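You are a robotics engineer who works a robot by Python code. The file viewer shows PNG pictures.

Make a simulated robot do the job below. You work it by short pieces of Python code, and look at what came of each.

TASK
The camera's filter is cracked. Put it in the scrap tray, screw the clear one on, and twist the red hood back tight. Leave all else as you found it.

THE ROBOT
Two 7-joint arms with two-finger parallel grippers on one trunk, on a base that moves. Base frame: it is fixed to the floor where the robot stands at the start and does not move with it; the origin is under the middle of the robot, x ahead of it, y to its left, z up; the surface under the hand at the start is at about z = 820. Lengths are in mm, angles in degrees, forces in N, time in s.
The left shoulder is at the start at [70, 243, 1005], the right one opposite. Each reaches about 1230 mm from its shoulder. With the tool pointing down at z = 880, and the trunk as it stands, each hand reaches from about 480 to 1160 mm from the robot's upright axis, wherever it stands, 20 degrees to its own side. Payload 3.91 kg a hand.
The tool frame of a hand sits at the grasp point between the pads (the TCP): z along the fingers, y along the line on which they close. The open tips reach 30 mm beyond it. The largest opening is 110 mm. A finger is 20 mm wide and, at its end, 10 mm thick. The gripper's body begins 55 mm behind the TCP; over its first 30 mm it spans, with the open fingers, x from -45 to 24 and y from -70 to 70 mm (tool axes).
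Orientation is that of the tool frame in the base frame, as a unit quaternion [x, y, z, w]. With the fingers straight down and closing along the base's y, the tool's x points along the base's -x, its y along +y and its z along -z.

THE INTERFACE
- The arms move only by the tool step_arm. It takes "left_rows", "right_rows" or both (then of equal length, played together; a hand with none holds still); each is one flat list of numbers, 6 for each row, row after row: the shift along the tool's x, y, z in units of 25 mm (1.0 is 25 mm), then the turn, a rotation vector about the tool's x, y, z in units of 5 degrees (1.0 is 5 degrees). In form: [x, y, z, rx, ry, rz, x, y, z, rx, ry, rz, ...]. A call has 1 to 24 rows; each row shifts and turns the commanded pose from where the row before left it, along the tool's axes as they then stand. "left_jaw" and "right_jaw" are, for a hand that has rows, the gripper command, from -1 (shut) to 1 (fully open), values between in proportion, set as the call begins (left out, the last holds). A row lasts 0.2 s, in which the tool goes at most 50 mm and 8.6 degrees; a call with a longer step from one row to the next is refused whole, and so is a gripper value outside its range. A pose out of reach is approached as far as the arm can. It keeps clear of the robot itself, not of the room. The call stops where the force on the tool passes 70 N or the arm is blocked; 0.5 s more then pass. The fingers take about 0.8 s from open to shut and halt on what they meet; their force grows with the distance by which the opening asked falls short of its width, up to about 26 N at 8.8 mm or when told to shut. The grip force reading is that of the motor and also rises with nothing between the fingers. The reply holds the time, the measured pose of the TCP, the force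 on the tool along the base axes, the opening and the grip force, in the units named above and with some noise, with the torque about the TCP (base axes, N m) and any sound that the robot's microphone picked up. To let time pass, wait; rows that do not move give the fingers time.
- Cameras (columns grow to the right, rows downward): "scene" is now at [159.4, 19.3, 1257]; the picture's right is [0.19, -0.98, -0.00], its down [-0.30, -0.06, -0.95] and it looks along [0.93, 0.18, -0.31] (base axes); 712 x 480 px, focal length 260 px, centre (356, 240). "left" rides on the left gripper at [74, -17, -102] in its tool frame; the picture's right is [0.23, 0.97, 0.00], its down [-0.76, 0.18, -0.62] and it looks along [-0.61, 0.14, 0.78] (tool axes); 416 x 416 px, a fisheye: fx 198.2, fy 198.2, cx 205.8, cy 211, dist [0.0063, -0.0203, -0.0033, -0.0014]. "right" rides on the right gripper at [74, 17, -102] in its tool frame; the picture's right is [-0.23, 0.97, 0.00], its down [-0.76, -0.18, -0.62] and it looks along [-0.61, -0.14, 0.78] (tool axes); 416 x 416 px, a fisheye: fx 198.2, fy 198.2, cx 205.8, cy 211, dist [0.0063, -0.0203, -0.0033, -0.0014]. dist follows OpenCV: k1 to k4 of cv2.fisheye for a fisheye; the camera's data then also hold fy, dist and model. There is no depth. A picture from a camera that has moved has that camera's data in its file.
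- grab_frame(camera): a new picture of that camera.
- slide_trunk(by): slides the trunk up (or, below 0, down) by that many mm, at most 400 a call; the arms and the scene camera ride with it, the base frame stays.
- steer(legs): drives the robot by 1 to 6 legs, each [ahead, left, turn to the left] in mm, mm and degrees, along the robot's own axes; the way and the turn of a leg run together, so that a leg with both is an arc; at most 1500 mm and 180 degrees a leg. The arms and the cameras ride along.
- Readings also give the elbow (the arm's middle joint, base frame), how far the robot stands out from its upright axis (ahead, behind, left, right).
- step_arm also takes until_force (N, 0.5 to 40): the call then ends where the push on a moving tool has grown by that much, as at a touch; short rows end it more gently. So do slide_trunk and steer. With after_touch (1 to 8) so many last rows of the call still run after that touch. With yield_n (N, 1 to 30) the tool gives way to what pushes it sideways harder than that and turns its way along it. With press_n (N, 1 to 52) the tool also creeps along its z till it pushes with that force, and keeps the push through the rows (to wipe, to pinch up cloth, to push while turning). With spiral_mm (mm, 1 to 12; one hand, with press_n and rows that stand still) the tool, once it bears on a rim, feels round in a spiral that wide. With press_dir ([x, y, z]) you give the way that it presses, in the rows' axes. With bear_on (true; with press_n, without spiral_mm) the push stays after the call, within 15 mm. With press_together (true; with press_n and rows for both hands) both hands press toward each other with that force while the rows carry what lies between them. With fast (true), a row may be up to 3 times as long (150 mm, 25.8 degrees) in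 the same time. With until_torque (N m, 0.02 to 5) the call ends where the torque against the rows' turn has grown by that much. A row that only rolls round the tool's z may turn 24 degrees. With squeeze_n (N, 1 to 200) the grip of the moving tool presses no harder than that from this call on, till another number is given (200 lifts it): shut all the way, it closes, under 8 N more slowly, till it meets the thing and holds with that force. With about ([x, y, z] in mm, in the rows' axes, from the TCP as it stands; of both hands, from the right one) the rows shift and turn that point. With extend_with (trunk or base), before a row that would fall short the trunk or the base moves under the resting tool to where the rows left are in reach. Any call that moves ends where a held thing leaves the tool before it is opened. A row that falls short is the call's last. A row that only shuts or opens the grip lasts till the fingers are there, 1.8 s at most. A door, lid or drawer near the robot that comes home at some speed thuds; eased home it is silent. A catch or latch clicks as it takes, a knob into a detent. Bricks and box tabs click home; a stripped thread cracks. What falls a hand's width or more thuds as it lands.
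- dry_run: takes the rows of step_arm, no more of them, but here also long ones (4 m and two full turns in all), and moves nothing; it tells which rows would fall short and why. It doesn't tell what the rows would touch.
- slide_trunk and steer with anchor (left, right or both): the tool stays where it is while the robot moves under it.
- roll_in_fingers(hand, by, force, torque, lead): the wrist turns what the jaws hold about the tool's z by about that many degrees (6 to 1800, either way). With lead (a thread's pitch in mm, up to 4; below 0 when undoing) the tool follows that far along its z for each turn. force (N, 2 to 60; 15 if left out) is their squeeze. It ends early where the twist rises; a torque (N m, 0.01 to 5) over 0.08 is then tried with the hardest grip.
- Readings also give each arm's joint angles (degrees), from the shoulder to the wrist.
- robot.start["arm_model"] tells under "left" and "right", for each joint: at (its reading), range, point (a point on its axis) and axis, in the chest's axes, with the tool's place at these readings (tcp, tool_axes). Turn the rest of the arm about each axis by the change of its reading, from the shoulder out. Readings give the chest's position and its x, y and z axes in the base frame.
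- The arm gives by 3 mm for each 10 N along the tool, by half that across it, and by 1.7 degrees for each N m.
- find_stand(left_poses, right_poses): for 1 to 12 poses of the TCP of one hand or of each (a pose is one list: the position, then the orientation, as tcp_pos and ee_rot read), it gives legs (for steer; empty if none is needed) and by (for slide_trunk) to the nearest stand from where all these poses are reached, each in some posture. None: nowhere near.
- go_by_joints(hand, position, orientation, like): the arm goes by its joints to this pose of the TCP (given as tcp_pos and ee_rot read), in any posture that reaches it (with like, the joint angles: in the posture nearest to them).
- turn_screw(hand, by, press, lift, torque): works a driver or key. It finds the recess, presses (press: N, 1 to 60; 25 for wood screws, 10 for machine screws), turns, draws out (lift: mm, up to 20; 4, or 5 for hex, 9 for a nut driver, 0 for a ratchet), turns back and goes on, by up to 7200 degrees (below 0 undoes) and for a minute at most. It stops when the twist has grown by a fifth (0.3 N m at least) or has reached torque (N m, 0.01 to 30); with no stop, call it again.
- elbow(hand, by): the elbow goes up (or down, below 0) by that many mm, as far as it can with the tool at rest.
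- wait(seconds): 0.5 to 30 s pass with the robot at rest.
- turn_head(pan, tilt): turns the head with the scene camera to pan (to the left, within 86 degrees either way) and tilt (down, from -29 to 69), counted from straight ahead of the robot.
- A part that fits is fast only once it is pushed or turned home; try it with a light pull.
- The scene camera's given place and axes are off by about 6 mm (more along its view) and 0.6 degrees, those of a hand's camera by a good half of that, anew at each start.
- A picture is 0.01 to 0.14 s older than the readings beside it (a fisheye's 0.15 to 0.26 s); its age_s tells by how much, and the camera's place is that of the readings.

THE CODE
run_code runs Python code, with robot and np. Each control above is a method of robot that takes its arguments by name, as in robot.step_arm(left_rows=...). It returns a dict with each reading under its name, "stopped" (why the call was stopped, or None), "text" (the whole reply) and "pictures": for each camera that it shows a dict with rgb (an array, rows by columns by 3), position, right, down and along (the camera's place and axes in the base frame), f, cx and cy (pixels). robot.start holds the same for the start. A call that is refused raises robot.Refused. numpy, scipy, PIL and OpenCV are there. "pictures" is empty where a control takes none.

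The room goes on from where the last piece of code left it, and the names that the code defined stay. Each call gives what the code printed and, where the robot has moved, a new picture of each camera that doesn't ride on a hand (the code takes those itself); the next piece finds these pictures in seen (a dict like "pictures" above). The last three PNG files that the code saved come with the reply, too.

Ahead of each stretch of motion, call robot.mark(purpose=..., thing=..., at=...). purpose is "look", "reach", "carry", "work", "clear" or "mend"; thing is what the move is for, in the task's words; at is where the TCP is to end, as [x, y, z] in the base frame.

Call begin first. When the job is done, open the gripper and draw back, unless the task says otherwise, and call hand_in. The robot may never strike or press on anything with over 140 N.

Request:
begin()

```text
The code runs in /workdir/runs/start0.
t: 0.0
left_tcp_pos: [759.9, 382.0, 1136.9]
left_ee_rot: [0.001, 1.0, 0.0, -0.001]
left_force: [0.9, 0.4, 0.6]
left_ft_torque: [0.0, 0.01, 0.01]
left_opening: 109.9
left_grip_force: 0.1
left_joint angles: [106.7, 54.4, -76.8, 93.7, 102.1, -115.4, 43.2]
left_elbow: [396.6, 659.5, 1112.5]
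right_tcp_pos: [775.9, -286.6, 1157.1]
right_ee_rot: [0.0, 1.0, 0.0, 0.0]
right_force: [0.1, -0.9, 0.2]
right_ft_torque: [0.01, -0.04, 0.0]
right_opening: 110.0
right_grip_force: 0.0
right_joint angles: [107.0, 46.2, -75.8, 91.9, -76.5, 115.3, -129.8]
right_elbow: [450.9, -606.1, 1132.0]
trunk travel left (down, up): [-450.0, 490.0]
robot x, y, heading: [1.2, -1.9, -0.0]
stands out: [842.0, 270.0, 752.0, 699.0]
chest position: [10.3, 0.7, 1004.1]
chest axes: [[1.0, 0.0, -0.0097], [0.0, 1.0, -0.0006], [0.0097, 0.0006, 1.0]]
head pan, tilt: [10.8, 17.3]
at 0 s; pictures: scene
```

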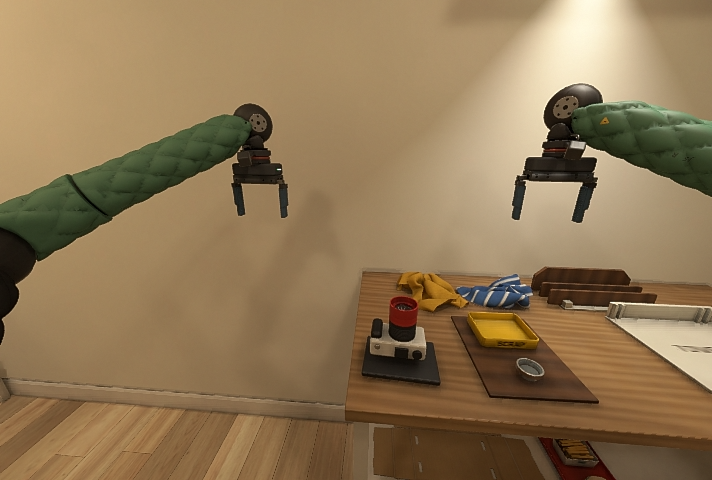

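```python
from PIL import Image
import cv2, json
print({k:(v if k!='pictures' else list(v)) for k,v in robot.start.items()})
def save(p,name,scale=1,crop=None):
    im=Image.fromarray(p['rgb'])
    if crop: im=im.crop(crop)
    if scale!=1: im=im.resize((int(im.width*scale),int(im.height*scale)),Image.LANCZOS)
    im.save(name)
r=robot.grab_frame(camera='scene'); s0=r['pictures']['scene']
print({k:v for k,v in s0.items() if k!='rgb'})
save(s0,'s0.png',5,(340,270,620,420))
l0=robot.grab_frame(camera='left')['pictures']['left']; save(l0,'l0.png',2)
r0=robot.grab_frame(camera='right')['pictures']['right']; save(r0,'r0.png',2)
print({k:v for k,v in r0.items() if k!='rgb'})
```

```text
{'stopped': None, 'text': 't: 0.0\nleft_tcp_pos: [759.9, 382.0, 1136.9]\nleft_ee_rot: [0.001, 1.0, 0.0, -0.001]\nleft_force: [0.9, 0.4, 0.6]\nleft_ft_torque: [0.0, 0.01, 0.01]\nleft_opening: 109.9\nleft_grip_force: 0.1\nleft_joint angles: [106.7, 54.4, -76.8, 93.7, 102.1, -115.4, 43.2]\nleft_elbow: [396.6, 659.5, 1112.5]\nright_tcp_pos: [775.9, -286.6, 1157.1]\nright_ee_rot: [0.0, 1.0, 0.0, 0.0]\nright_force: [0.1, -0.9, 0.2]\nright_ft_torque: [0.01, -0.04, 0.0]\nright_opening: 110.0\nright_grip_force: 0.0\nright_joint angles: [107.0, 46.2, -75.8, 91.9, -76.5, 115.3, -129.8]\nright_elbow: [450.9, -606.1, 1132.0]\ntrunk travel left (down, up): [-450.0, 490.0]\nrobot x, y, heading: [1.2, -1.9, -0.0]\nstands out: [842.0, 270.0, 752.0, 699.0]\nchest position: [10.3, 0.7, 1004.1]\nchest axes: [[1.0, 0.0, -0.0097], [0.0, 1.0, -0.0006], [0.0097, 0.0006, 1.0]]\nhead pan, tilt: [10.8, 17.3]', 't': 0.0, 'left_tcp_pos': [759.9, 382.0, 1136.9], 'left_ee_rot': [0.001, 1.0, 0.0, -0.001], 'left_force': [0.9, 0.4, 0.6], 'left_ft_torque': [0.0, 0.01, 0.01], 'left_opening': 109.9, 'left_grip_force': 0.1, 'left_joint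 angles': [106.7, 54.4, -76.8, 93.7, 102.1, -115.4, 43.2], 'left_elbow': [396.6, 659.5, 1112.5], 'right_tcp_pos': [775.9, -286.6, 1157.1], 'right_ee_rot': [0.0, 1.0, 0.0, 0.0], 'right_force': [0.1, -0.9, 0.2], 'right_ft_torque': [0.01, -0.04, 0.0], 'right_opening': 110.0, 'right_grip_force': 0.0, 'right_joint angles': [107.0, 46.2, -75.8, 91.9, -76.5, 115.3, -129.8], 'right_elbow': [450.9, -606.1, 1132.0], 'trunk travel left (down, up)': [-450.0, 490.0], 'robot x, y, heading': [1.2, -1.9, -0.0], 'stands out': [842.0, 270.0, 752.0, 699.0], 'chest position': [10.3, 0.7, 1004.1], 'chest axes': [[1.0, 0.0, -0.0097], [0.0, 1.0, -0.0006], [0.0097, 0.0006, 1.0]], 'head pan, tilt': [10.8, 17.3], 'pictures': ['scene', 'right', 'left'], 'arm_model': {'left': {'at': [106.69, 54.38, -76.81, 93.69, 102.14, -115.38, 43.17], 'range': [[-66.0, 170.0], [-23.0, 147.0], [-147.0, 147.0], [2.0, 144.0], [-164.0, 164.0], [-115.0, 115.0], [-172.0, 172.0]], 'point': [[60.2, 155.3, 1.4], [60.2, 241.9, 1.5], [150.5, 373.8, 29.6], [386.6, 660.4, 111.9], [512.9, 590.3, 189.7], [733.9, 380.4, 339.0], [734.9, 380.4, 284.1]], 'axis': [[0.0, -1.0, -0.0006], [-0.2964, -0.0006, 0.9551], [-0.5563, -0.8128, -0.1731], [0.4657, -0.1323, -0.875], [-0.651, 0.6185, -0.44], [-0.684, -0.7294, -0.0133], [-0.0184, -0.001, 0.9998]], 'slides': [False, False, False, False, False, False, False], 'tcp': [737.3, 380.6, 149.1], 'tool_axes': [[-0.9998, -0.0001, -0.0184], [-0.0001, 1.0, 0.001], [0.0184, 0.001, -0.9998]]}, 'right': {'at': [107.03, 46.15, -75.77, 91.85, -76.52, 115.35, -129.81], 'range': [[-66.0, 170.0], [-23.0, 147.0], [-147.0, 147.0], [2.0, 144.0], [-164.0, 164.0], [-115.0, 115.0], [-172.0, 172.0]], 'point': [[60.2, -156.5, 1.2], [60.2, -243.1, 1.2], [167.4, -360.1, 35.1], [439.4, -608.3, 130.7], [555.7, -523.3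, 209.1], [749.4, -287.7, 358.1], [750.4, -287.7, 303.1]], 'axis': [[0.0, -1.0, -0.0006], [0.3021, 0.0006, -0.9533], [0.6604, -0.7213, 0.2089], [-0.4618, -0.1708, 0.8704], [0.5705, 0.6942, 0.4389], [-0.7681, 0.6402, -0.0141], [0.0185, 0.0003, -0.9998]], 'slides': [False, False, False, False, False, False, False], 'tcp': [752.9, -287.6, 168.1], 'tool_axes': [[-0.9998, -0.0001, -0.0185], [-0.0001, 1.0, 0.0002], [0.0185, 0.0003, -0.9998]]}}}
{'position': array([ 159.4,   19.3, 1257. ]), 'right': array([ 0.1877, -0.9822, -0.0012]), 'down': array([-0.3012, -0.0564, -0.9519]), 'along': array([ 0.9349,  0.1791, -0.3065]), 'f': 260.1, 'cx': 356.0, 'cy': 240.0, 'age_s': 0.023}
{'position': array([ 702. , -269.3, 1257.4]), 'right': array([ 2.274e-01,  9.738e-01, -7.000e-04]), 'down': array([ 0.7625, -0.1775,  0.6222]), 'along': array([ 0.6057, -0.1421, -0.7829]), 'f': 198.2, 'cx': 205.8, 'cy': 211.0, 'fy': 198.2, 'dist': array([ 0.0063, -0.0203, -0.0033, -0.0014]), 'model': 'fisheye', 'age_s': 0.209}
at 0 s; pictures: s0.png, l0.png, r0.png
```

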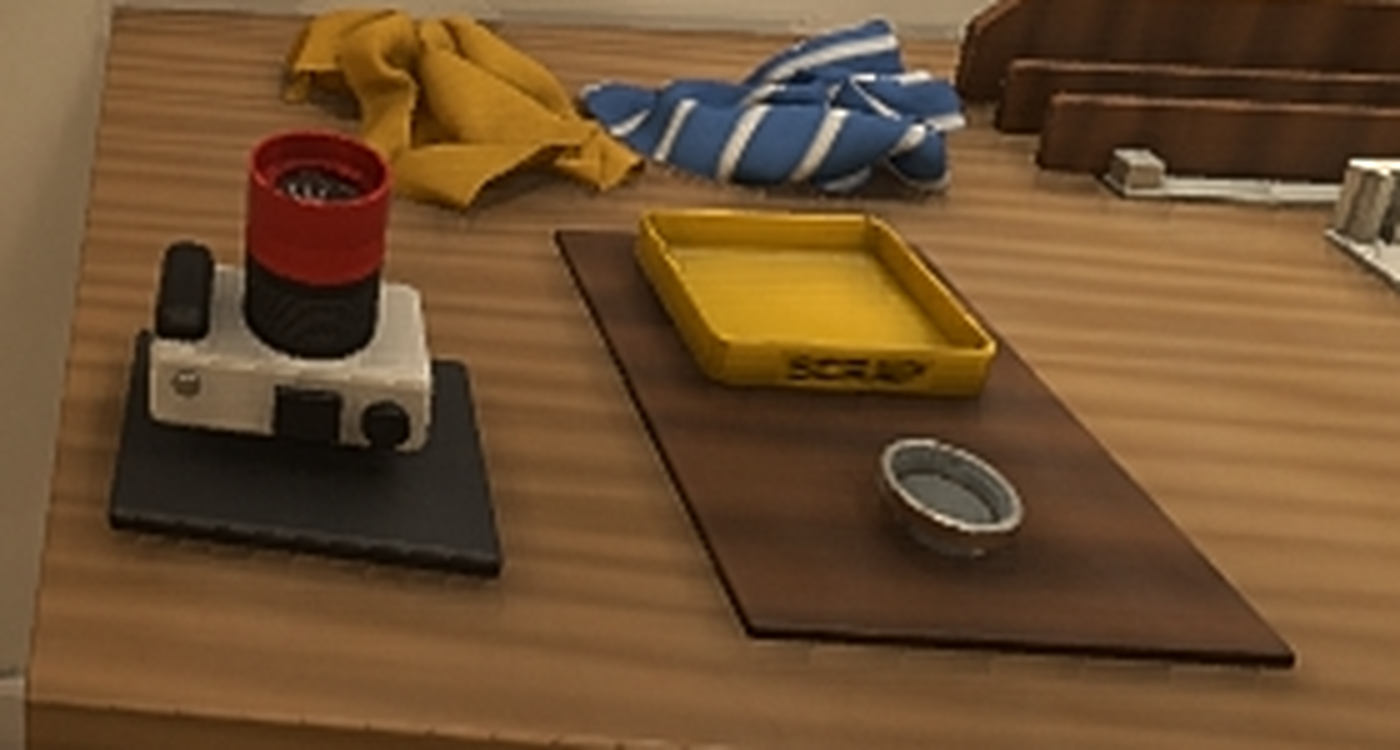

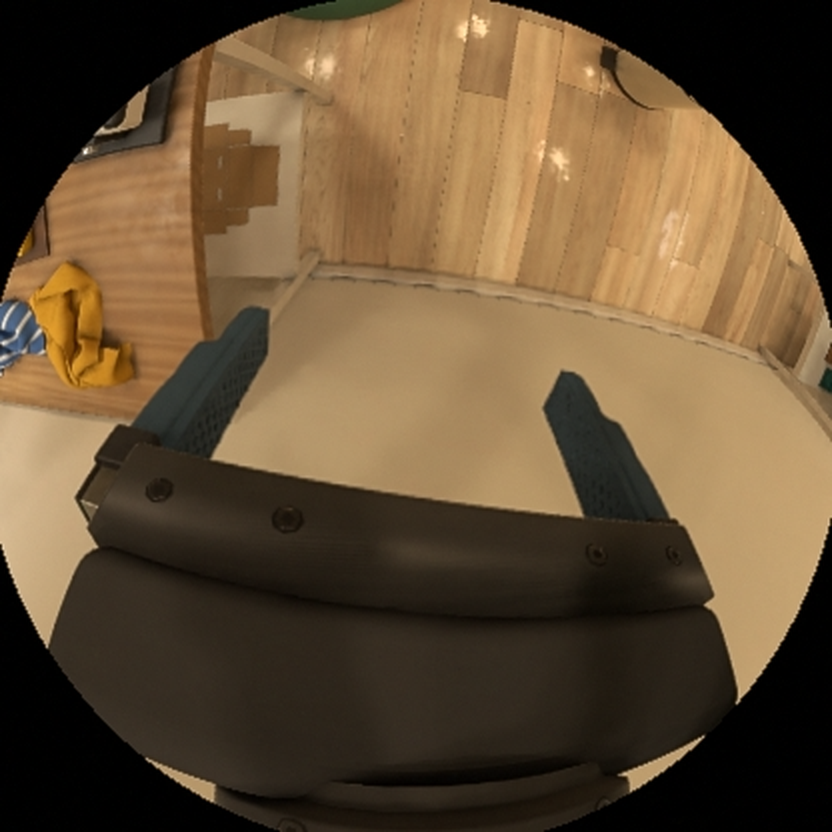

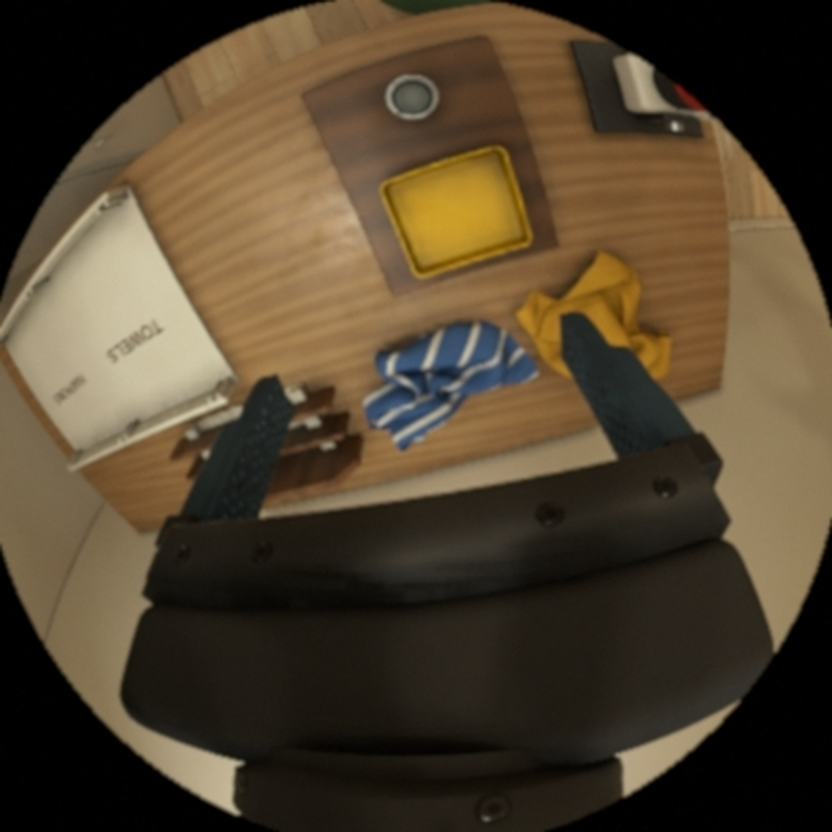

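```python
from scipy.spatial.transform import Rotation as Rot
np.set_printoptions(precision=2,suppress=True,linewidth=160)
def ray(p,u,v):
    if p.get('model')=='fisheye':
        K=np.array([[p['f'],0,p['cx']],[0,p['fy'],p['cy']],[0,0,1.]])
        x=(u-p['cx'])/p['f']; y=(v-p['cy'])/p['fy']; td=np.hypot(x,y); k=p['dist']
        th=td
        for _ in range(30):
            f=th*(1+k[0]*th**2+k[1]*th**4+k[2]*th**6+k[3]*th**8)-td
            df=1+3*k[0]*th**2+5*k[1]*th**4+7*k[2]*th**6+9*k[3]*th**8
            th-=f/df
        d=np.array([np.sin(th)*x/max(td,1e-9),np.sin(th)*y/max(td,1e-9),np.cos(th)])
    else:
        d=np.array([(u-p['cx'])/p['f'],(v-p['cy'])/p['f'],1.])
    w=d[0]*np.array(p['right'])+d[1]*np.array(p['down'])+d[2]*np.array(p['along'])
    return np.array(p['position'],float),w/np.linalg.norm(w)
def proj(p,X):
    X=np.atleast_2d(X)-np.array(p['position'])
    x=X@np.array(p['right']);y=X@np.array(p['down']);z=X@np.array(p['along'])
    if p.get('model')=='fisheye':
        r=np.hypot(x,y);th=np.arctan2(r,z);k=p['dist']
        td=th*(1+k[0]*th**2+k[1]*th**4+k[2]*th**6+k[3]*th**8)
        return np.stack([p['cx']+p['f']*td*x/np.maximum(r,1e-9),p['cy']+p['fy']*td*y/np.maximum(r,1e-9)],1)
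    return np.stack([p['cx']+p['f']*x/z,p['cy']+p['f']*y/z],1)
def onz(p,u,v,z):
    o,d=ray(p,u,v); return o+d*(z-o[2])/d[2]
def tri(*obs):
    A=np.zeros((3,3));b=np.zeros(3);rs=[]
    for p,u,v in obs:
        o,d=ray(p,u,v);M=np.eye(3)-np.outer(d,d);A+=M;b+=M@o;rs.append((o,M))
    X=np.linalg.solve(A,b)
    return X,[round(float(np.linalg.norm(M@(X-o))),1) for o,M in rs]
S=lambda x,y:(s0,340+x/5-0.5,270+y/5-0.5)
R=lambda x,y:(r0,x/2-0.5,y/2-0.5)
print('filter',tri(S(952,484),R(412,96)))
print('board near left',tri(S(748,632),R(489,36)))
print('board near right',tri(S(1294,658),R(303,96)))
print('board far left',tri(S(556,232),R(558,246)))
print('mat near right',tri(S(499,568),R(572,42)))
print('mat far right',tri(S(467,364),R(596,132)))
print('tray near left',tri(S(722,343),R(503,147)))
print('tray near right',tri(S(995,347),R(381,184)))
print('tray far left',tri(S(641,213),R(531,243)))
print('tray far right',tri(S(872,216),R(418,277)))
print('table far left',tri(S(113,6),R(722,388)))
for z in (900,920,940,960): print(z,onz(*S(319,166),z), onz(*S(249,166),z),onz(*S(390,170),z))
for z in (820,830):
  for q in [(110,520),(499,568),(467,364),(140,333),(25,700)]: print(onz(*S(*q),z))
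save(s0,'s0.png',10,(355,285,455,395))
save(r0,'r0.png',6,(170,10,370,150))
save(l0,'l0.png',6,(20,10,170,120))
```

```text
filter (array([ 640.33, -251.42,  850.63]), [4.4, 4.4])
board near left (array([ 574.38, -158.52,  826.93]), [3.2, 3.2])
board near right (array([ 602.28, -355.63,  825.98]), [4.2, 4.2])
board far left (array([ 828.29, -127.33,  826.75]), [4.6, 4.6])
mat near right (array([582.22, -69.08, 830.89]), [3.7, 3.7])
mat far right (array([697.14, -66.98, 833.7 ]), [4.5, 4.5])
tray near left (array([ 708.  , -179.43,  855.25]), [3.4, 3.4])
tray near right (array([ 723.2 , -300.74,  859.44]), [4.6, 4.6])
tray far left (array([ 813.07, -165.9 ,  854.15]), [4.2, 4.2])
tray far right (array([ 827.93, -287.32,  857.56]), [6.0, 6.0])
table far left (array([1085.81,  170.21,  823.53]), [4.5, 4.5])
900 [756.25  10.57 900.  ] [749.6   45.77 900.  ] [759.11 -25.   900.  ]
920 [722.82  11.06 920.  ] [716.53  44.29 920.  ] [725.52 -22.52 920.  ]
940 [689.38  11.55 940.  ] [683.47  42.81 940.  ] [691.92 -20.04 940.  ]
960 [655.94  12.04 960.  ] [650.41  41.32 960.  ] [658.32 -17.56 960.  ]
[590.45  90.41 820.  ]
[595.72 -68.3  820.  ]
[718.72 -66.32 820.  ]
[711.69  95.54 820.  ]
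[503.77 106.9  820.  ]
[580.59  88.78 830.  ]
[585.74 -66.29 830.  ]
[705.92 -64.36 830.  ]
[699.05  93.79 830.  ]
[495.88 104.89 830.  ]
at 0 s; pictures: s0.png, r0.png, l0.png
```

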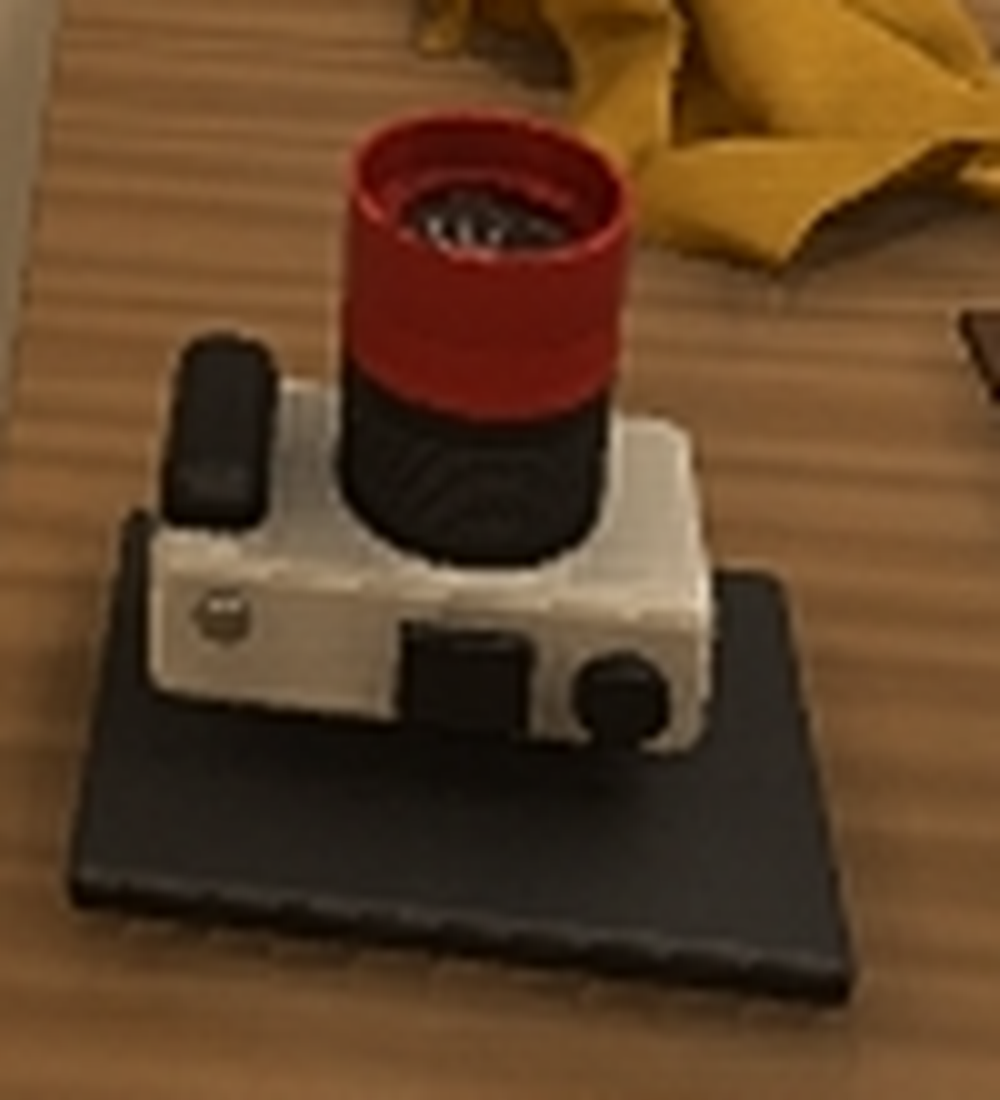

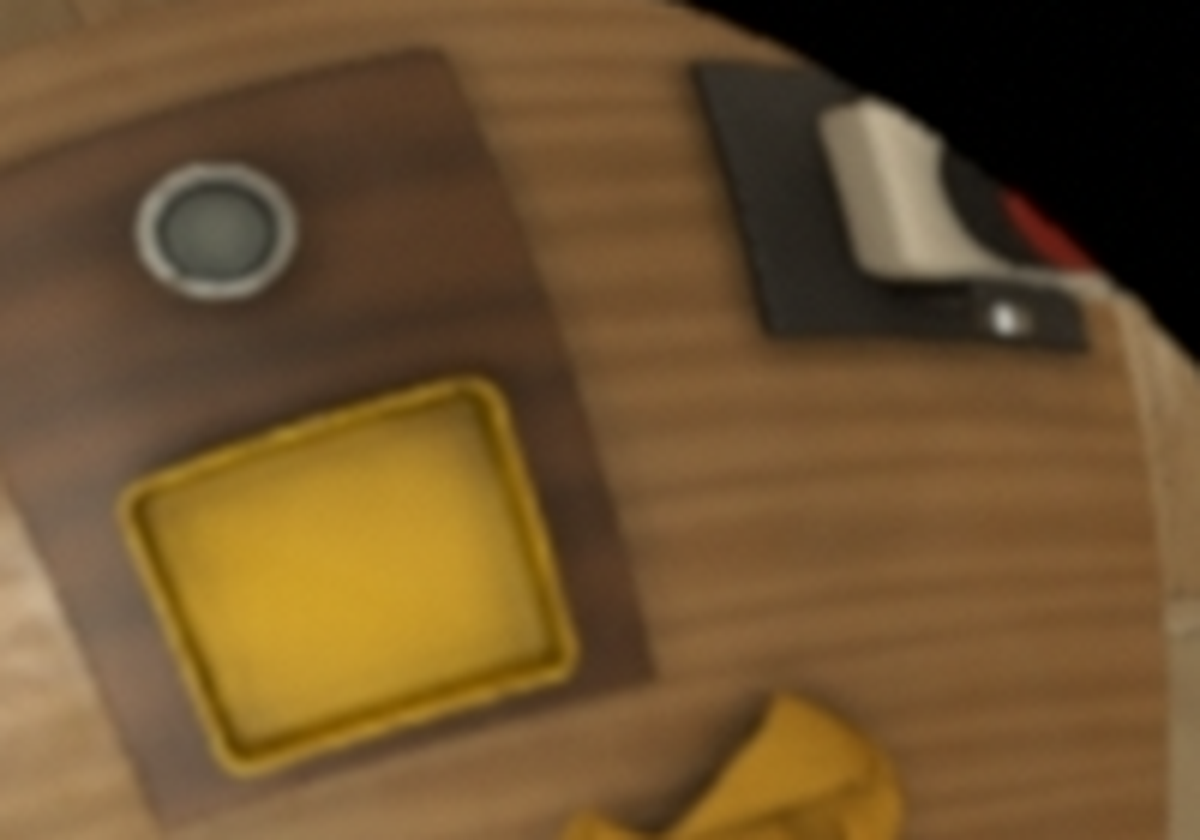

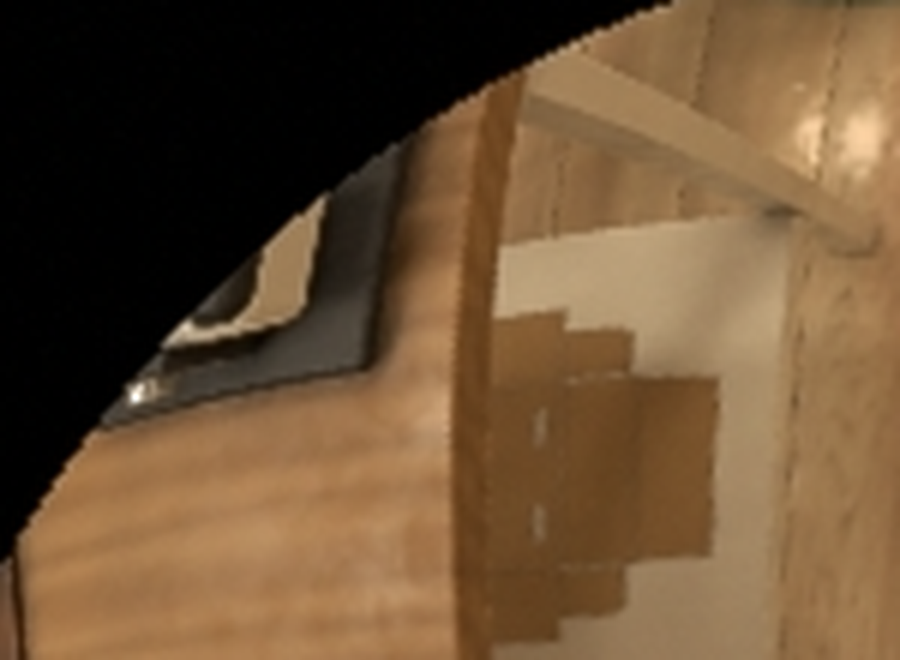

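```python
S=lambda x,y:(s0,355+x/10-0.5,285+y/10-0.5)
R=lambda x,y:(r0,170+x/6-0.5,10+y/6-0.5)
L=lambda x,y:(l0,20+x/6-0.5,10+y/6-0.5)
print('body top near right',tri(S(708,612),R(868,98)))
print('body top far right',tri(S(682,425),R(915,270)))
print('body bot near right',tri(S(700,745),R(822,120)))
print('plate far left',tri(S(130,512),R(1085,348),L(368,368)))
print('bolt',tri(R(1006,320),L(138,392)))
for z in (940,950,960,970,980): print(z,onz(*S(490,185),z),onz(*S(350,185),z),onz(*S(635,200),z))
for z in (880,890,900): print(z,onz(*S(152,545),z),onz(*S(708,612),z),onz(*S(682,425),z),onz(*S(470,565),z),onz(*S(340,470),z),onz(*S(607,480),z))
# filter size
for q in [(137,230),(297,230),(217,163),(217,298)]: print(onz(*R(*q),848))
```

```text
body top near right (array([604.35, -38.26, 896.5 ]), [3.6, 3.6])
body top far right (array([670.25, -35.99, 892.99]), [2.7, 2.7])
body bot near right (array([608.47, -39.5 , 860.76]), [3.3, 3.3])
plate far left (array([688.62,  89.36, 833.97]), [5.4, 5.3, 0.9])
bolt (array([681.83,   5.14, 881.82]), [1.2, 1.2])
940 [688.18  11.08 940.  ] [682.28  42.27 940.  ] [687.86 -21.   940.  ]
950 [671.5   11.34 950.  ] [665.78  41.55 950.  ] [671.19 -19.73 950.  ]
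960 [654.82  11.6  960.  ] [649.29  40.83 960.  ] [654.52 -18.46 960.  ]
970 [638.13  11.86 970.  ] [632.79  40.1  970.  ] [637.85 -17.19 970.  ]
980 [621.45  12.12 980.  ] [616.3   39.38 980.  ] [621.18 -15.92 980.  ]
880 [627.29  78.99 880.  ] [628.17 -38.05 880.  ] [691.42 -35.96 880.  ] [633.63  11.15 880.  ] [660.33  40.77 880.  ] [667.97 -18.39 880.  ]
890 [614.88  77.4  890.  ] [615.74 -36.53 890.  ] [677.31 -34.49 890.  ] [621.05  11.37 890.  ] [647.04  40.2  890.  ] [654.48 -17.39 890.  ]
900 [602.47  75.82 900.  ] [603.3 -35.  900. ] [663.2  -33.03 900.  ] [608.47  11.58 900.  ] [633.75  39.63 900.  ] [640.99 -16.39 900.  ]
[ 632.46 -279.35  848.  ]
[ 643.85 -230.66  848.  ]
[ 614.04 -249.37  848.  ]
[ 662.74 -260.74  848.  ]
at 0 s; pictures: none, as the robot has not moved
```

```python
state=dict(robot.start)
def upd(r):
    for k,v in r.items():
        if k!='pictures': state[k]=v
    return r
def pose(h='right'):
    return np.array(state[h+'_tcp_pos'],float),Rot.from_quat(state[h+'_ee_rot'])
DOWN=Rot.from_quat([0,1,0,0])
def yawR(a): return Rot.from_euler('z',a,degrees=True)*DOWN
def yaw_of(Rr):
    m=(Rr*DOWN.inv()).as_matrix(); return np.degrees(np.arctan2(m[1,0],m[0,0]))
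def rows_from(poses,p0,R0):
    out=[]
    for p,Rr in poses:
        out+=list(R0.inv().apply(p-p0)/25)+list(np.degrees((R0.inv()*Rr).as_rotvec())/5)
        p0,R0=p,Rr
    return [float(x) for x in out]
def line(p0,R0,p1,R1,n=None,v=40,w=7.5,ease=True):
    p1=np.array(p1,float); rv=(R0.inv()*R1).as_rotvec()
    k=1.35 if ease else 1
    if n is None: n=int(max(1,np.ceil(k*np.linalg.norm(p1-p0)/v),np.ceil(k*np.degrees(np.linalg.norm(rv))/w)))
    t=np.arange(1,n+1)/n
    if ease: t=0.35*t+0.65*(3*t**2-2*t**3)
    return [(p0+(p1-p0)*s,R0*Rot.from_rotvec(rv*s)) for s in t]
def show(r,h='right'):
    p,Rr=pose(h)
    print('t',r.get('t'),'stopped',r.get('stopped'),'| pos',p,'yaw %.1f'%yaw_of(Rr),'z-axis',np.round(Rr.apply([0,0,1]),3).tolist(),'F',r.get(h+'_force'),'T',r.get(h+'_ft_torque'),'open',r.get(h+'_opening'),'gf',r.get(h+'_grip_force'),'q',r.get(h+'_joint angles'))
    known=('t:','left_','right_','trunk','robot x','stands','chest','head')
    for ln in r['text'].split('\n'):
        if not ln.startswith(known): print('   >',ln)
def jaw(mm): return float(np.clip(mm/55-1,-1,1))
p0,R0=pose()
for yw in (0,-30,30):
    ps=line(p0,R0,[638,12,955],yawR(yw),n=1)
    ps+= [(np.array([638,12,955.]),yawR(yw+a)) for a in range(15,181,15)]
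    d=robot.dry_run(right_rows=rows_from(ps,p0,R0)); print(yw,d)
```

```text
0 {'stopped': None, 'text': 'right hand would fall short: row 7, 8, 9, 10, 11, 12, 13 (row 7: joint 7 at its end (1 is at the shoulder); short by 0.0 mm and 12.0 degrees; another posture of the arm reaches the last pose; with extend_with the robot looks for a place from which the rows are in reach)', 'right hand would fall short': 'row 7, 8, 9, 10, 11, 12, 13 (row 7: joint 7 at its end (1 is at the shoulder); short by 0.0 mm and 12.0 degrees; another posture of the arm reaches the last pose; with extend_with the robot looks for a place from which the rows are in reach)', 'pictures': {}}
-30 {'stopped': None, 'text': 'right hand would fall short: row 9, 10, 11, 12, 13 (row 9: joint 6, 7 at its end (1 is at the shoulder); short by 1.0 mm and 12.0 degrees; another posture of the arm reaches the last pose; with extend_with the robot looks for a place from which the rows are in reach)', 'right hand would fall short': 'row 9, 10, 11, 12, 13 (row 9: joint 6, 7 at its end (1 is at the shoulder); short by 1.0 mm and 12.0 degrees; another posture of the arm reaches the last pose; with extend_with the robot looks for a place from which the rows are in reach)', 'pictures': {}}
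30 {'stopped': None, 'text': 'right hand would fall short: row 5, 6, 7, 8, 9, 10, 11, 12, 13 (row 5: joint 6, 7 at its end (1 is at the shoulder); short by 1.0 mm and 12.0 degrees; another posture of the arm reaches the last pose; with extend_with the robot looks for a place from which the rows are in reach)', 'right hand would fall short': 'row 5, 6, 7, 8, 9, 10, 11, 12, 13 (row 5: joint 6, 7 at its end (1 is at the shoulder); short by 1.0 mm and 12.0 degrees; another posture of the arm reaches the last pose; with extend_with the robot looks for a place from which the rows are in reach)', 'pictures': {}}
at 0 s; pictures: scene
```

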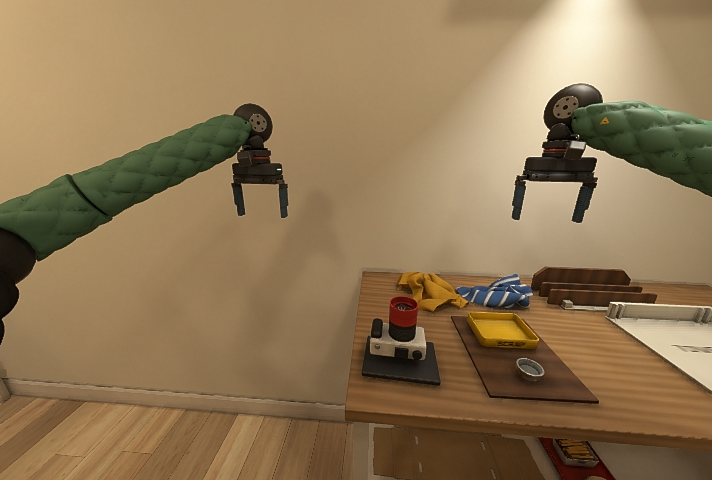

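```python
p0,R0=pose('left')
for yw,sg in ((0,1),(0,-1)):
    ps=line(p0,R0,[638,12,955],yawR(yw),n=1)
    ps+= [(np.array([638,12,955.]),yawR(yw+sg*a)) for a in range(15,241,15)]
    d=robot.dry_run(left_rows=rows_from(ps,p0,R0)); print(yw,d['text'])
ps=line(p0,R0,[655,70,1050],yawR(0))
print(len(ps),robot.dry_run(left_rows=rows_from(ps,p0,R0))['text'])
```

```text
0 left hand would fall short: row 10, 11, 12, 13, 14, 15, 16, 17 (row 10: joint 3, 7 at its end (1 is at the shoulder); short by 2.0 mm and 10.0 degrees; another posture of the arm reaches the last pose; with extend_with the robot looks for a place from which the rows are in reach)
0 every row is in reach
12 every row is in reach
at 0 s; pictures: scene
```

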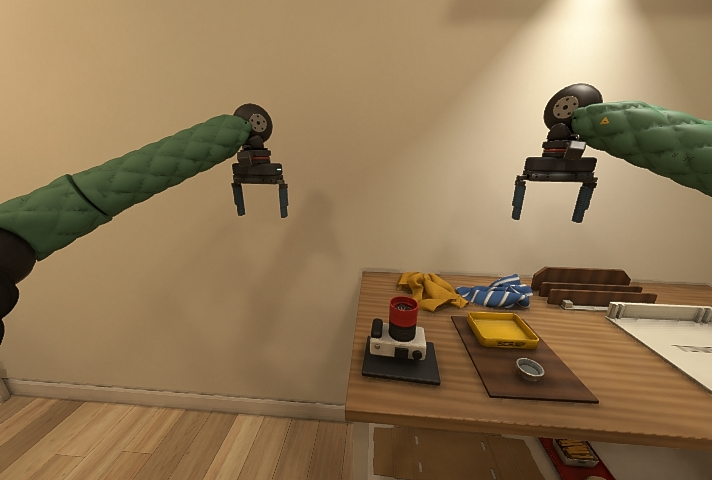

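```python
def step(h,poses,start=None,**kw):
    p0,R0=start if start is not None else pose(h)
    r=robot.step_arm(**{h+'_rows':rows_from(poses,p0,R0)},**kw); upd(r); show(r,h); return r
def go(h,p1,R1,n=None,v=40,w=7.5,**kw):
    p0,R0=pose(h); return step(h,line(p0,R0,p1,R1,n=n,v=v,w=w),**kw)
def grab(c,name=None,scale=2,crop=None):
    r=robot.grab_frame(camera=c); p=r['pictures'][c]
    if name: save(p,name,scale,crop)
    return p
robot.mark(purpose='reach',thing='red hood',at=[638,12,965])
go('left',[668,105,1045],yawR(-25),left_jaw=jaw(90))
l1=grab('left','l1.png',2.5)
```

```text
t 3.4 stopped None | pos [ 666.3  104.5 1045.7] yaw -24.6 z-axis [0.001, 0.006, -1.0] F [0.6, 0.3, 0.4] T [0.01, -0.02, 0.0] open 90.1 gf 0.1 q [110.1, 40.5, -87.5, 111.8, 109.5, -98.6, 48.4]
   > left joints allow a turn about the tool's z of: [220.0, -130.0]
at 3 s; pictures: scene, l1.png
```

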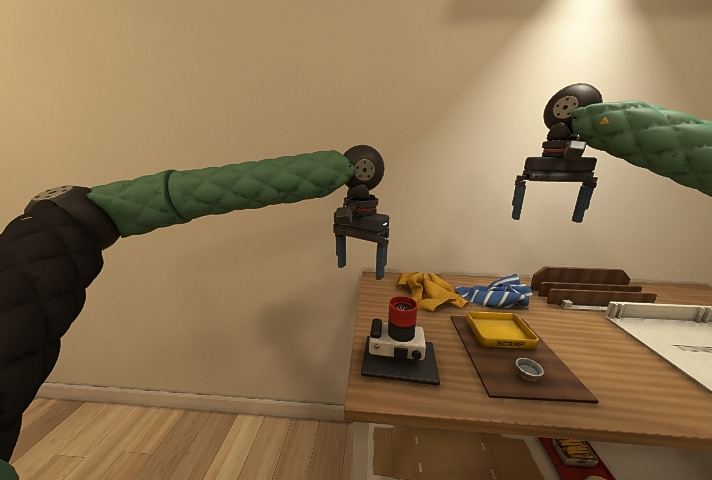

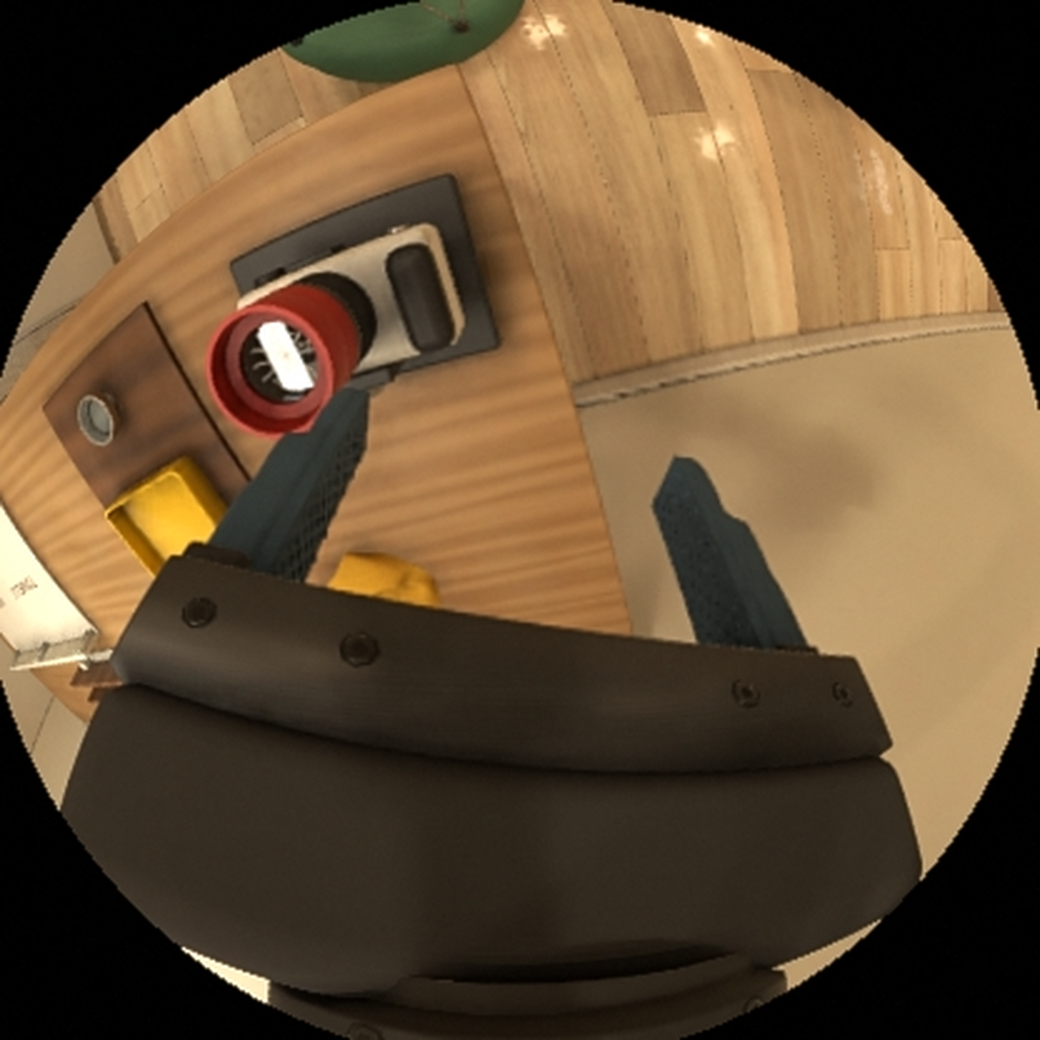

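```python
def stack(c,n=6):
    ps=[robot.grab_frame(camera=c)['pictures'][c] for _ in range(n)]
    p=dict(ps[-1]); p['rgb']=np.mean([q['rgb'].astype(float) for q in ps],0).round().astype(np.uint8)
    for k in ('position','right','down','along'): p[k]=np.mean([q[k] for q in ps],0)
    return p
l1=stack('left')
save(l1,'l1.png',8,(70,60,210,190))
s1=stack('scene')
save(s1,'s1.png',10,(355,285,455,395))
```

```text
at 3 s; pictures: l1.png, s1.png
```

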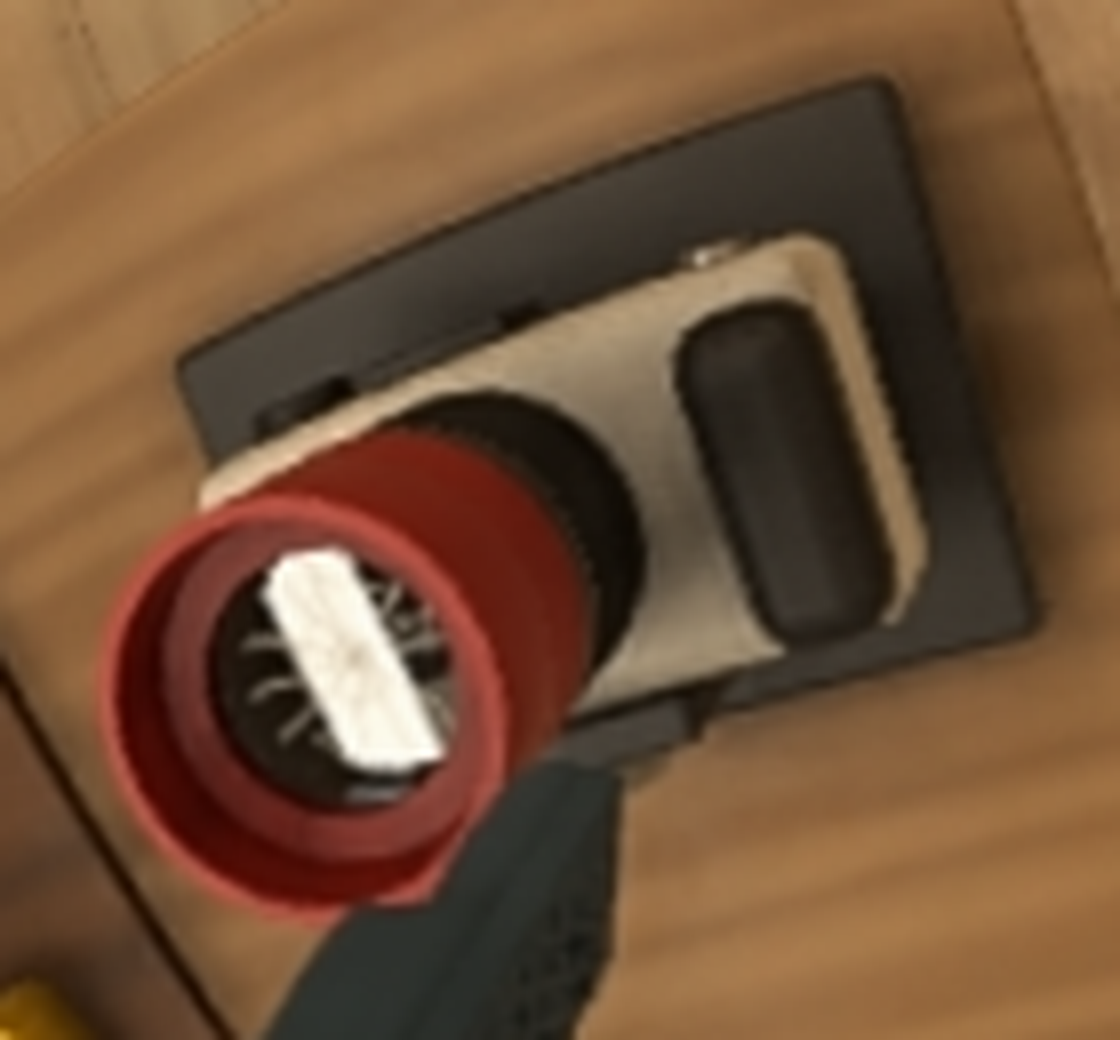

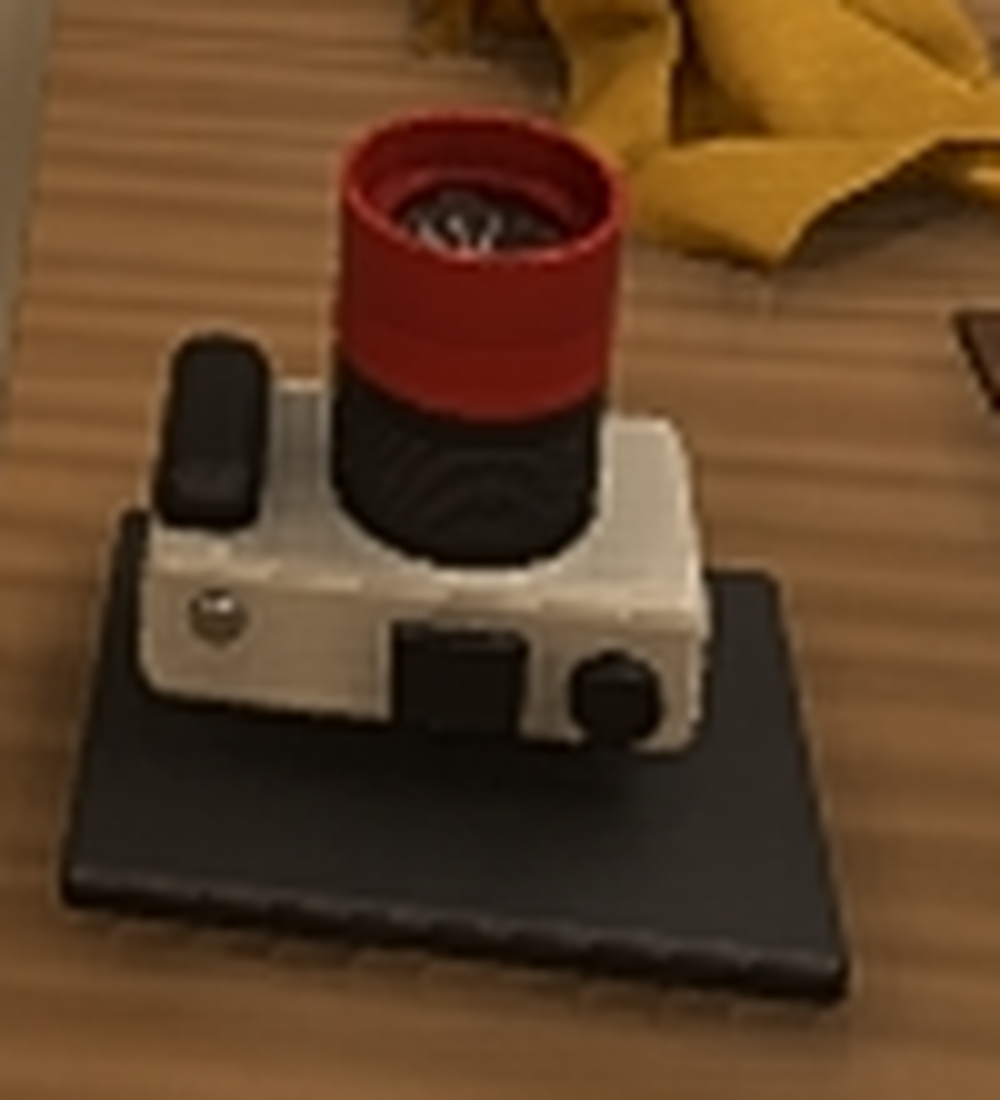

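```python
from scipy.optimize import least_squares
def fitc(obs,x0,fixr=None,fixz=None):
    def unpack(x):
        x=list(x); c=x[:2]; i=2
        z=fixz if fixz is not None else x[i]; i+= fixz is None
        r=fixr if fixr is not None else x[i]
        return c,z,r
    def res(x):
        c,z,r=unpack(x); out=[]
        for p,pts in obs:
            a=np.linspace(0,2*np.pi,1440); uv=proj(p,np.stack([c[0]+r*np.cos(a),c[1]+r*np.sin(a),z+0*a],1))
            for u,v in pts:
                P=onz(p,u,v,z); sg=np.sign(np.hypot(P[0]-c[0],P[1]-c[1])-r)
                d=np.hypot(uv[:,0]-u,uv[:,1]-v); i=d.argmin(); t=uv[(i+1)%1439]-uv[i-1 if i>0 else 1438]; t/=np.linalg.norm(t)
                out.append(sg*abs((u-uv[i,0])*t[1]-(v-uv[i,1])*t[0]))
        return np.array(out)
    xi=list(x0[:2])+([x0[2]] if fixz is None else [])+([x0[3]] if fixr is None else [])
    s=least_squares(res,xi,diff_step=None,x_scale=1.,loss='soft_l1',f_scale=0.5)
    c,z,r=unpack(s.x); return np.array([c[0],c[1],z,r]),round(float(np.sqrt(np.mean(s.fun**2))),2)
def px(pts,x0,y0,sc): return [(x0+x/sc-0.5,y0+y/sc-0.5) for x,y in pts]
Lp=px([(100,680),(120,600),(180,528),(290,494),(380,520),(460,590),(505,690),(500,780),(300,922),(200,885),(130,800)],70,60,8)
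Sp=px([(341,180),(380,130),(470,108),(560,125),(622,195),(590,245),(500,264),(400,243)],355,285,10)
print(fitc([(l1,Lp),(s1,Sp)],[638,12,970,28]))
for z in (960,965,970,975,980): print(fitc([(l1,Lp)],[638,12,970,28],fixz=z),fitc([(s1,Sp)],[638,12,970,28],fixz=z))
```

```text
(array([631.69,  11.75, 974.62,  29.04]), 0.31)
(array([635.06,   2.59, 960.  ,  31.57]), 0.22) (array([655.46,  11.97, 960.  ,  29.92]), 0.3)
(array([633.93,   5.71, 965.  ,  30.73]), 0.22) (array([647.11,  12.07, 965.  ,  29.42]), 0.3)
(array([632.8 ,   8.82, 970.  ,  29.88]), 0.22) (array([638.76,  12.16, 970.  ,  28.91]), 0.3)
(array([631.66,  11.94, 975.  ,  29.04]), 0.22) (array([630.42,  12.25, 975.  ,  28.41]), 0.3)
(array([630.53,  15.05, 980.  ,  28.19]), 0.22) (array([622.07,  12.35, 980.  ,  27.91]), 0.3)
at 3 s; pictures: none, as the robot has not moved
```

```python
o,d=ray(s1,*px([(490,425)],355,285,10)[0]); print('hood bottom',o+d*(603-o[0])/d[0])
go('left',[632,12,1018],yawR(-35),v=25)
l2=stack('left'); save(l2,'l2.png',5,(110,90,310,290))
```

```text
hood bottom [603.     8.12 937.81]
t 5.0 stopped None | pos [ 633.7   13.3 1018.5] yaw -35.3 z-axis [-0.001, -0.002, -1.0] F [0.2, 0.2, 0.1] T [-0.02, -0.02, -0.02] open 90.1 gf 0.0 q [108.3, 32.6, -87.3, 113.8, 108.8, -94.8, 47.1]
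   > left joints allow a turn about the tool's z of: [220.0, -130.0]
at 5 s; pictures: scene, l2.png
```

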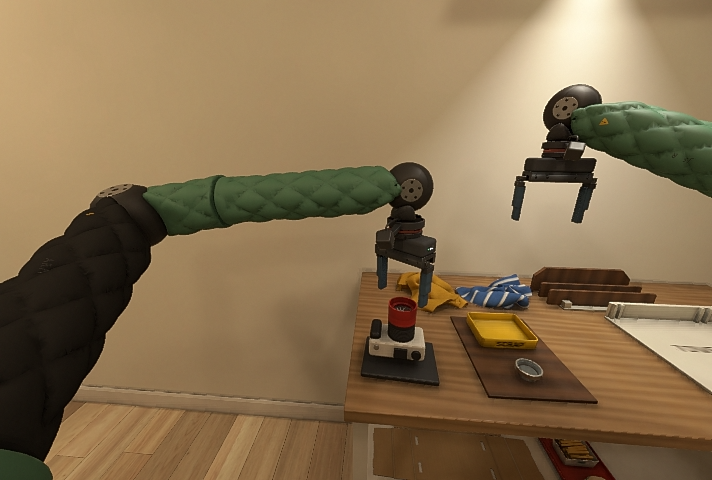

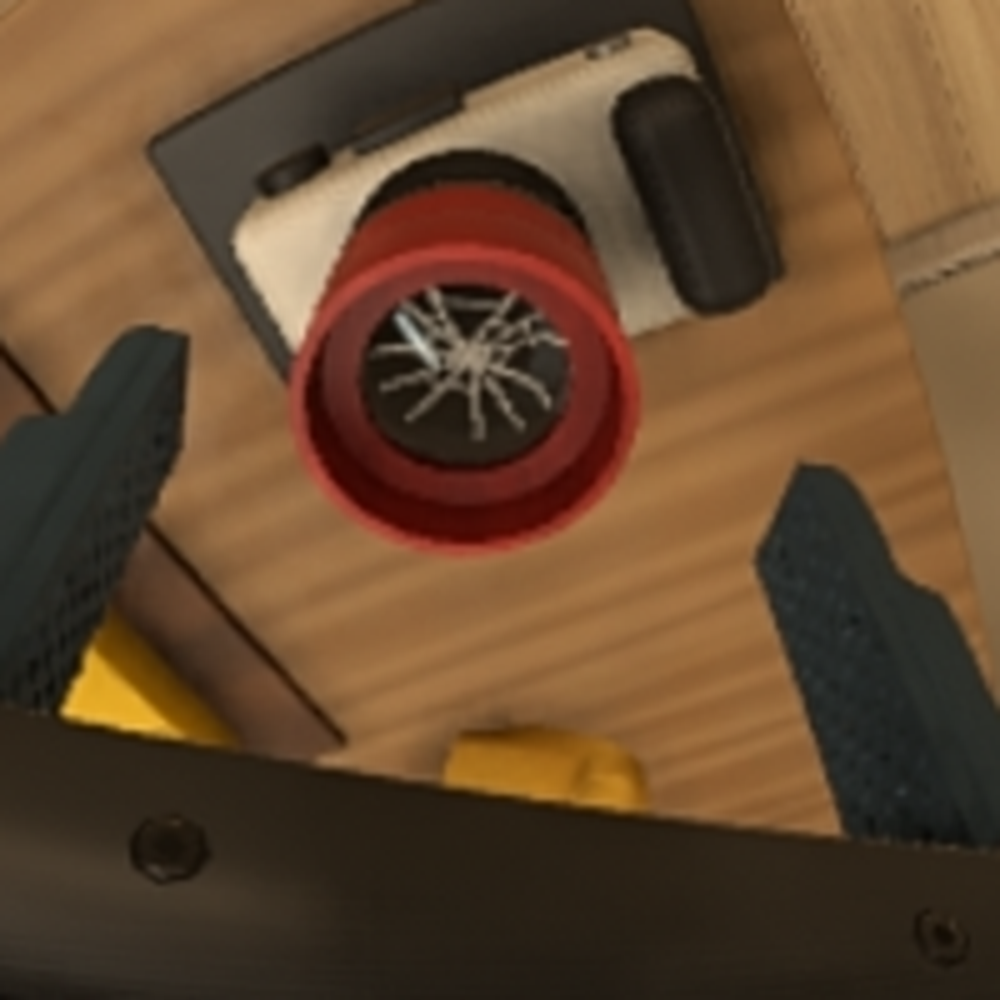

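```python
from scipy.ndimage import map_coordinates, gaussian_filter
def circ(c,n=72,a0=0,a1=360):
    a=np.radians(np.linspace(a0,a1,n)); return np.stack([c[0]+c[3]*np.cos(a),c[1]+c[3]*np.sin(a),c[2]+0*a],1)
def overlay(p,name,crop,sc,circles=(),pts=(),gain=1,gamma=1):
    a=(255*np.clip(p['rgb']/255*gain,0,1)**gamma).astype(np.uint8)
    im=np.array(Image.fromarray(a).crop(crop).resize((int((crop[2]-crop[0])*sc),int((crop[3]-crop[1])*sc)),Image.LANCZOS))
    cols=[(0,255,0),(0,255,255),(255,255,0),(255,0,255)]
    for i,c in enumerate(circles):
        for u,v in proj(p,circ(c)): cv2.circle(im,(int(round((u+.5-crop[0])*sc)),int(round((v+.5-crop[1])*sc))),1,cols[i%4],-1)
    for X in pts:
        u,v=proj(p,X)[0]; cv2.drawMarker(im,(int(round((u+.5-crop[0])*sc)),int(round((v+.5-crop[1])*sc))),(255,255,0),cv2.MARKER_CROSS,10,1)
    Image.fromarray(im).save(name)
L2p=px([(289,405),(308,330),(370,268),(470,241),(570,270),(625,335),(641,405),(615,485),(545,540),(465,556),(380,537),(315,480)],110,90,5)
c,e=fitc([(l1,Lp),(l2,L2p)],[632,12,975,29]);print(c,e)
print(fitc([(l1,Lp),(l2,L2p),(s1,Sp)],[632,12,975,29]))
p,Rr=pose('left')
tips=[p+Rr.apply([sx*10,sy*45.05,30]) for sx in(-1,1) for sy in (-1,1)]
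overlay(l2,'l2.png',(110,90,310,290),5,[c,[c[0],c[1],938,29]],tips)
```

```text
[634.07   7.85 969.08  30.24] 0.55
(array([633.04,   8.92, 971.86,  29.67]), 0.86)
at 5 s; pictures: l2.png
```

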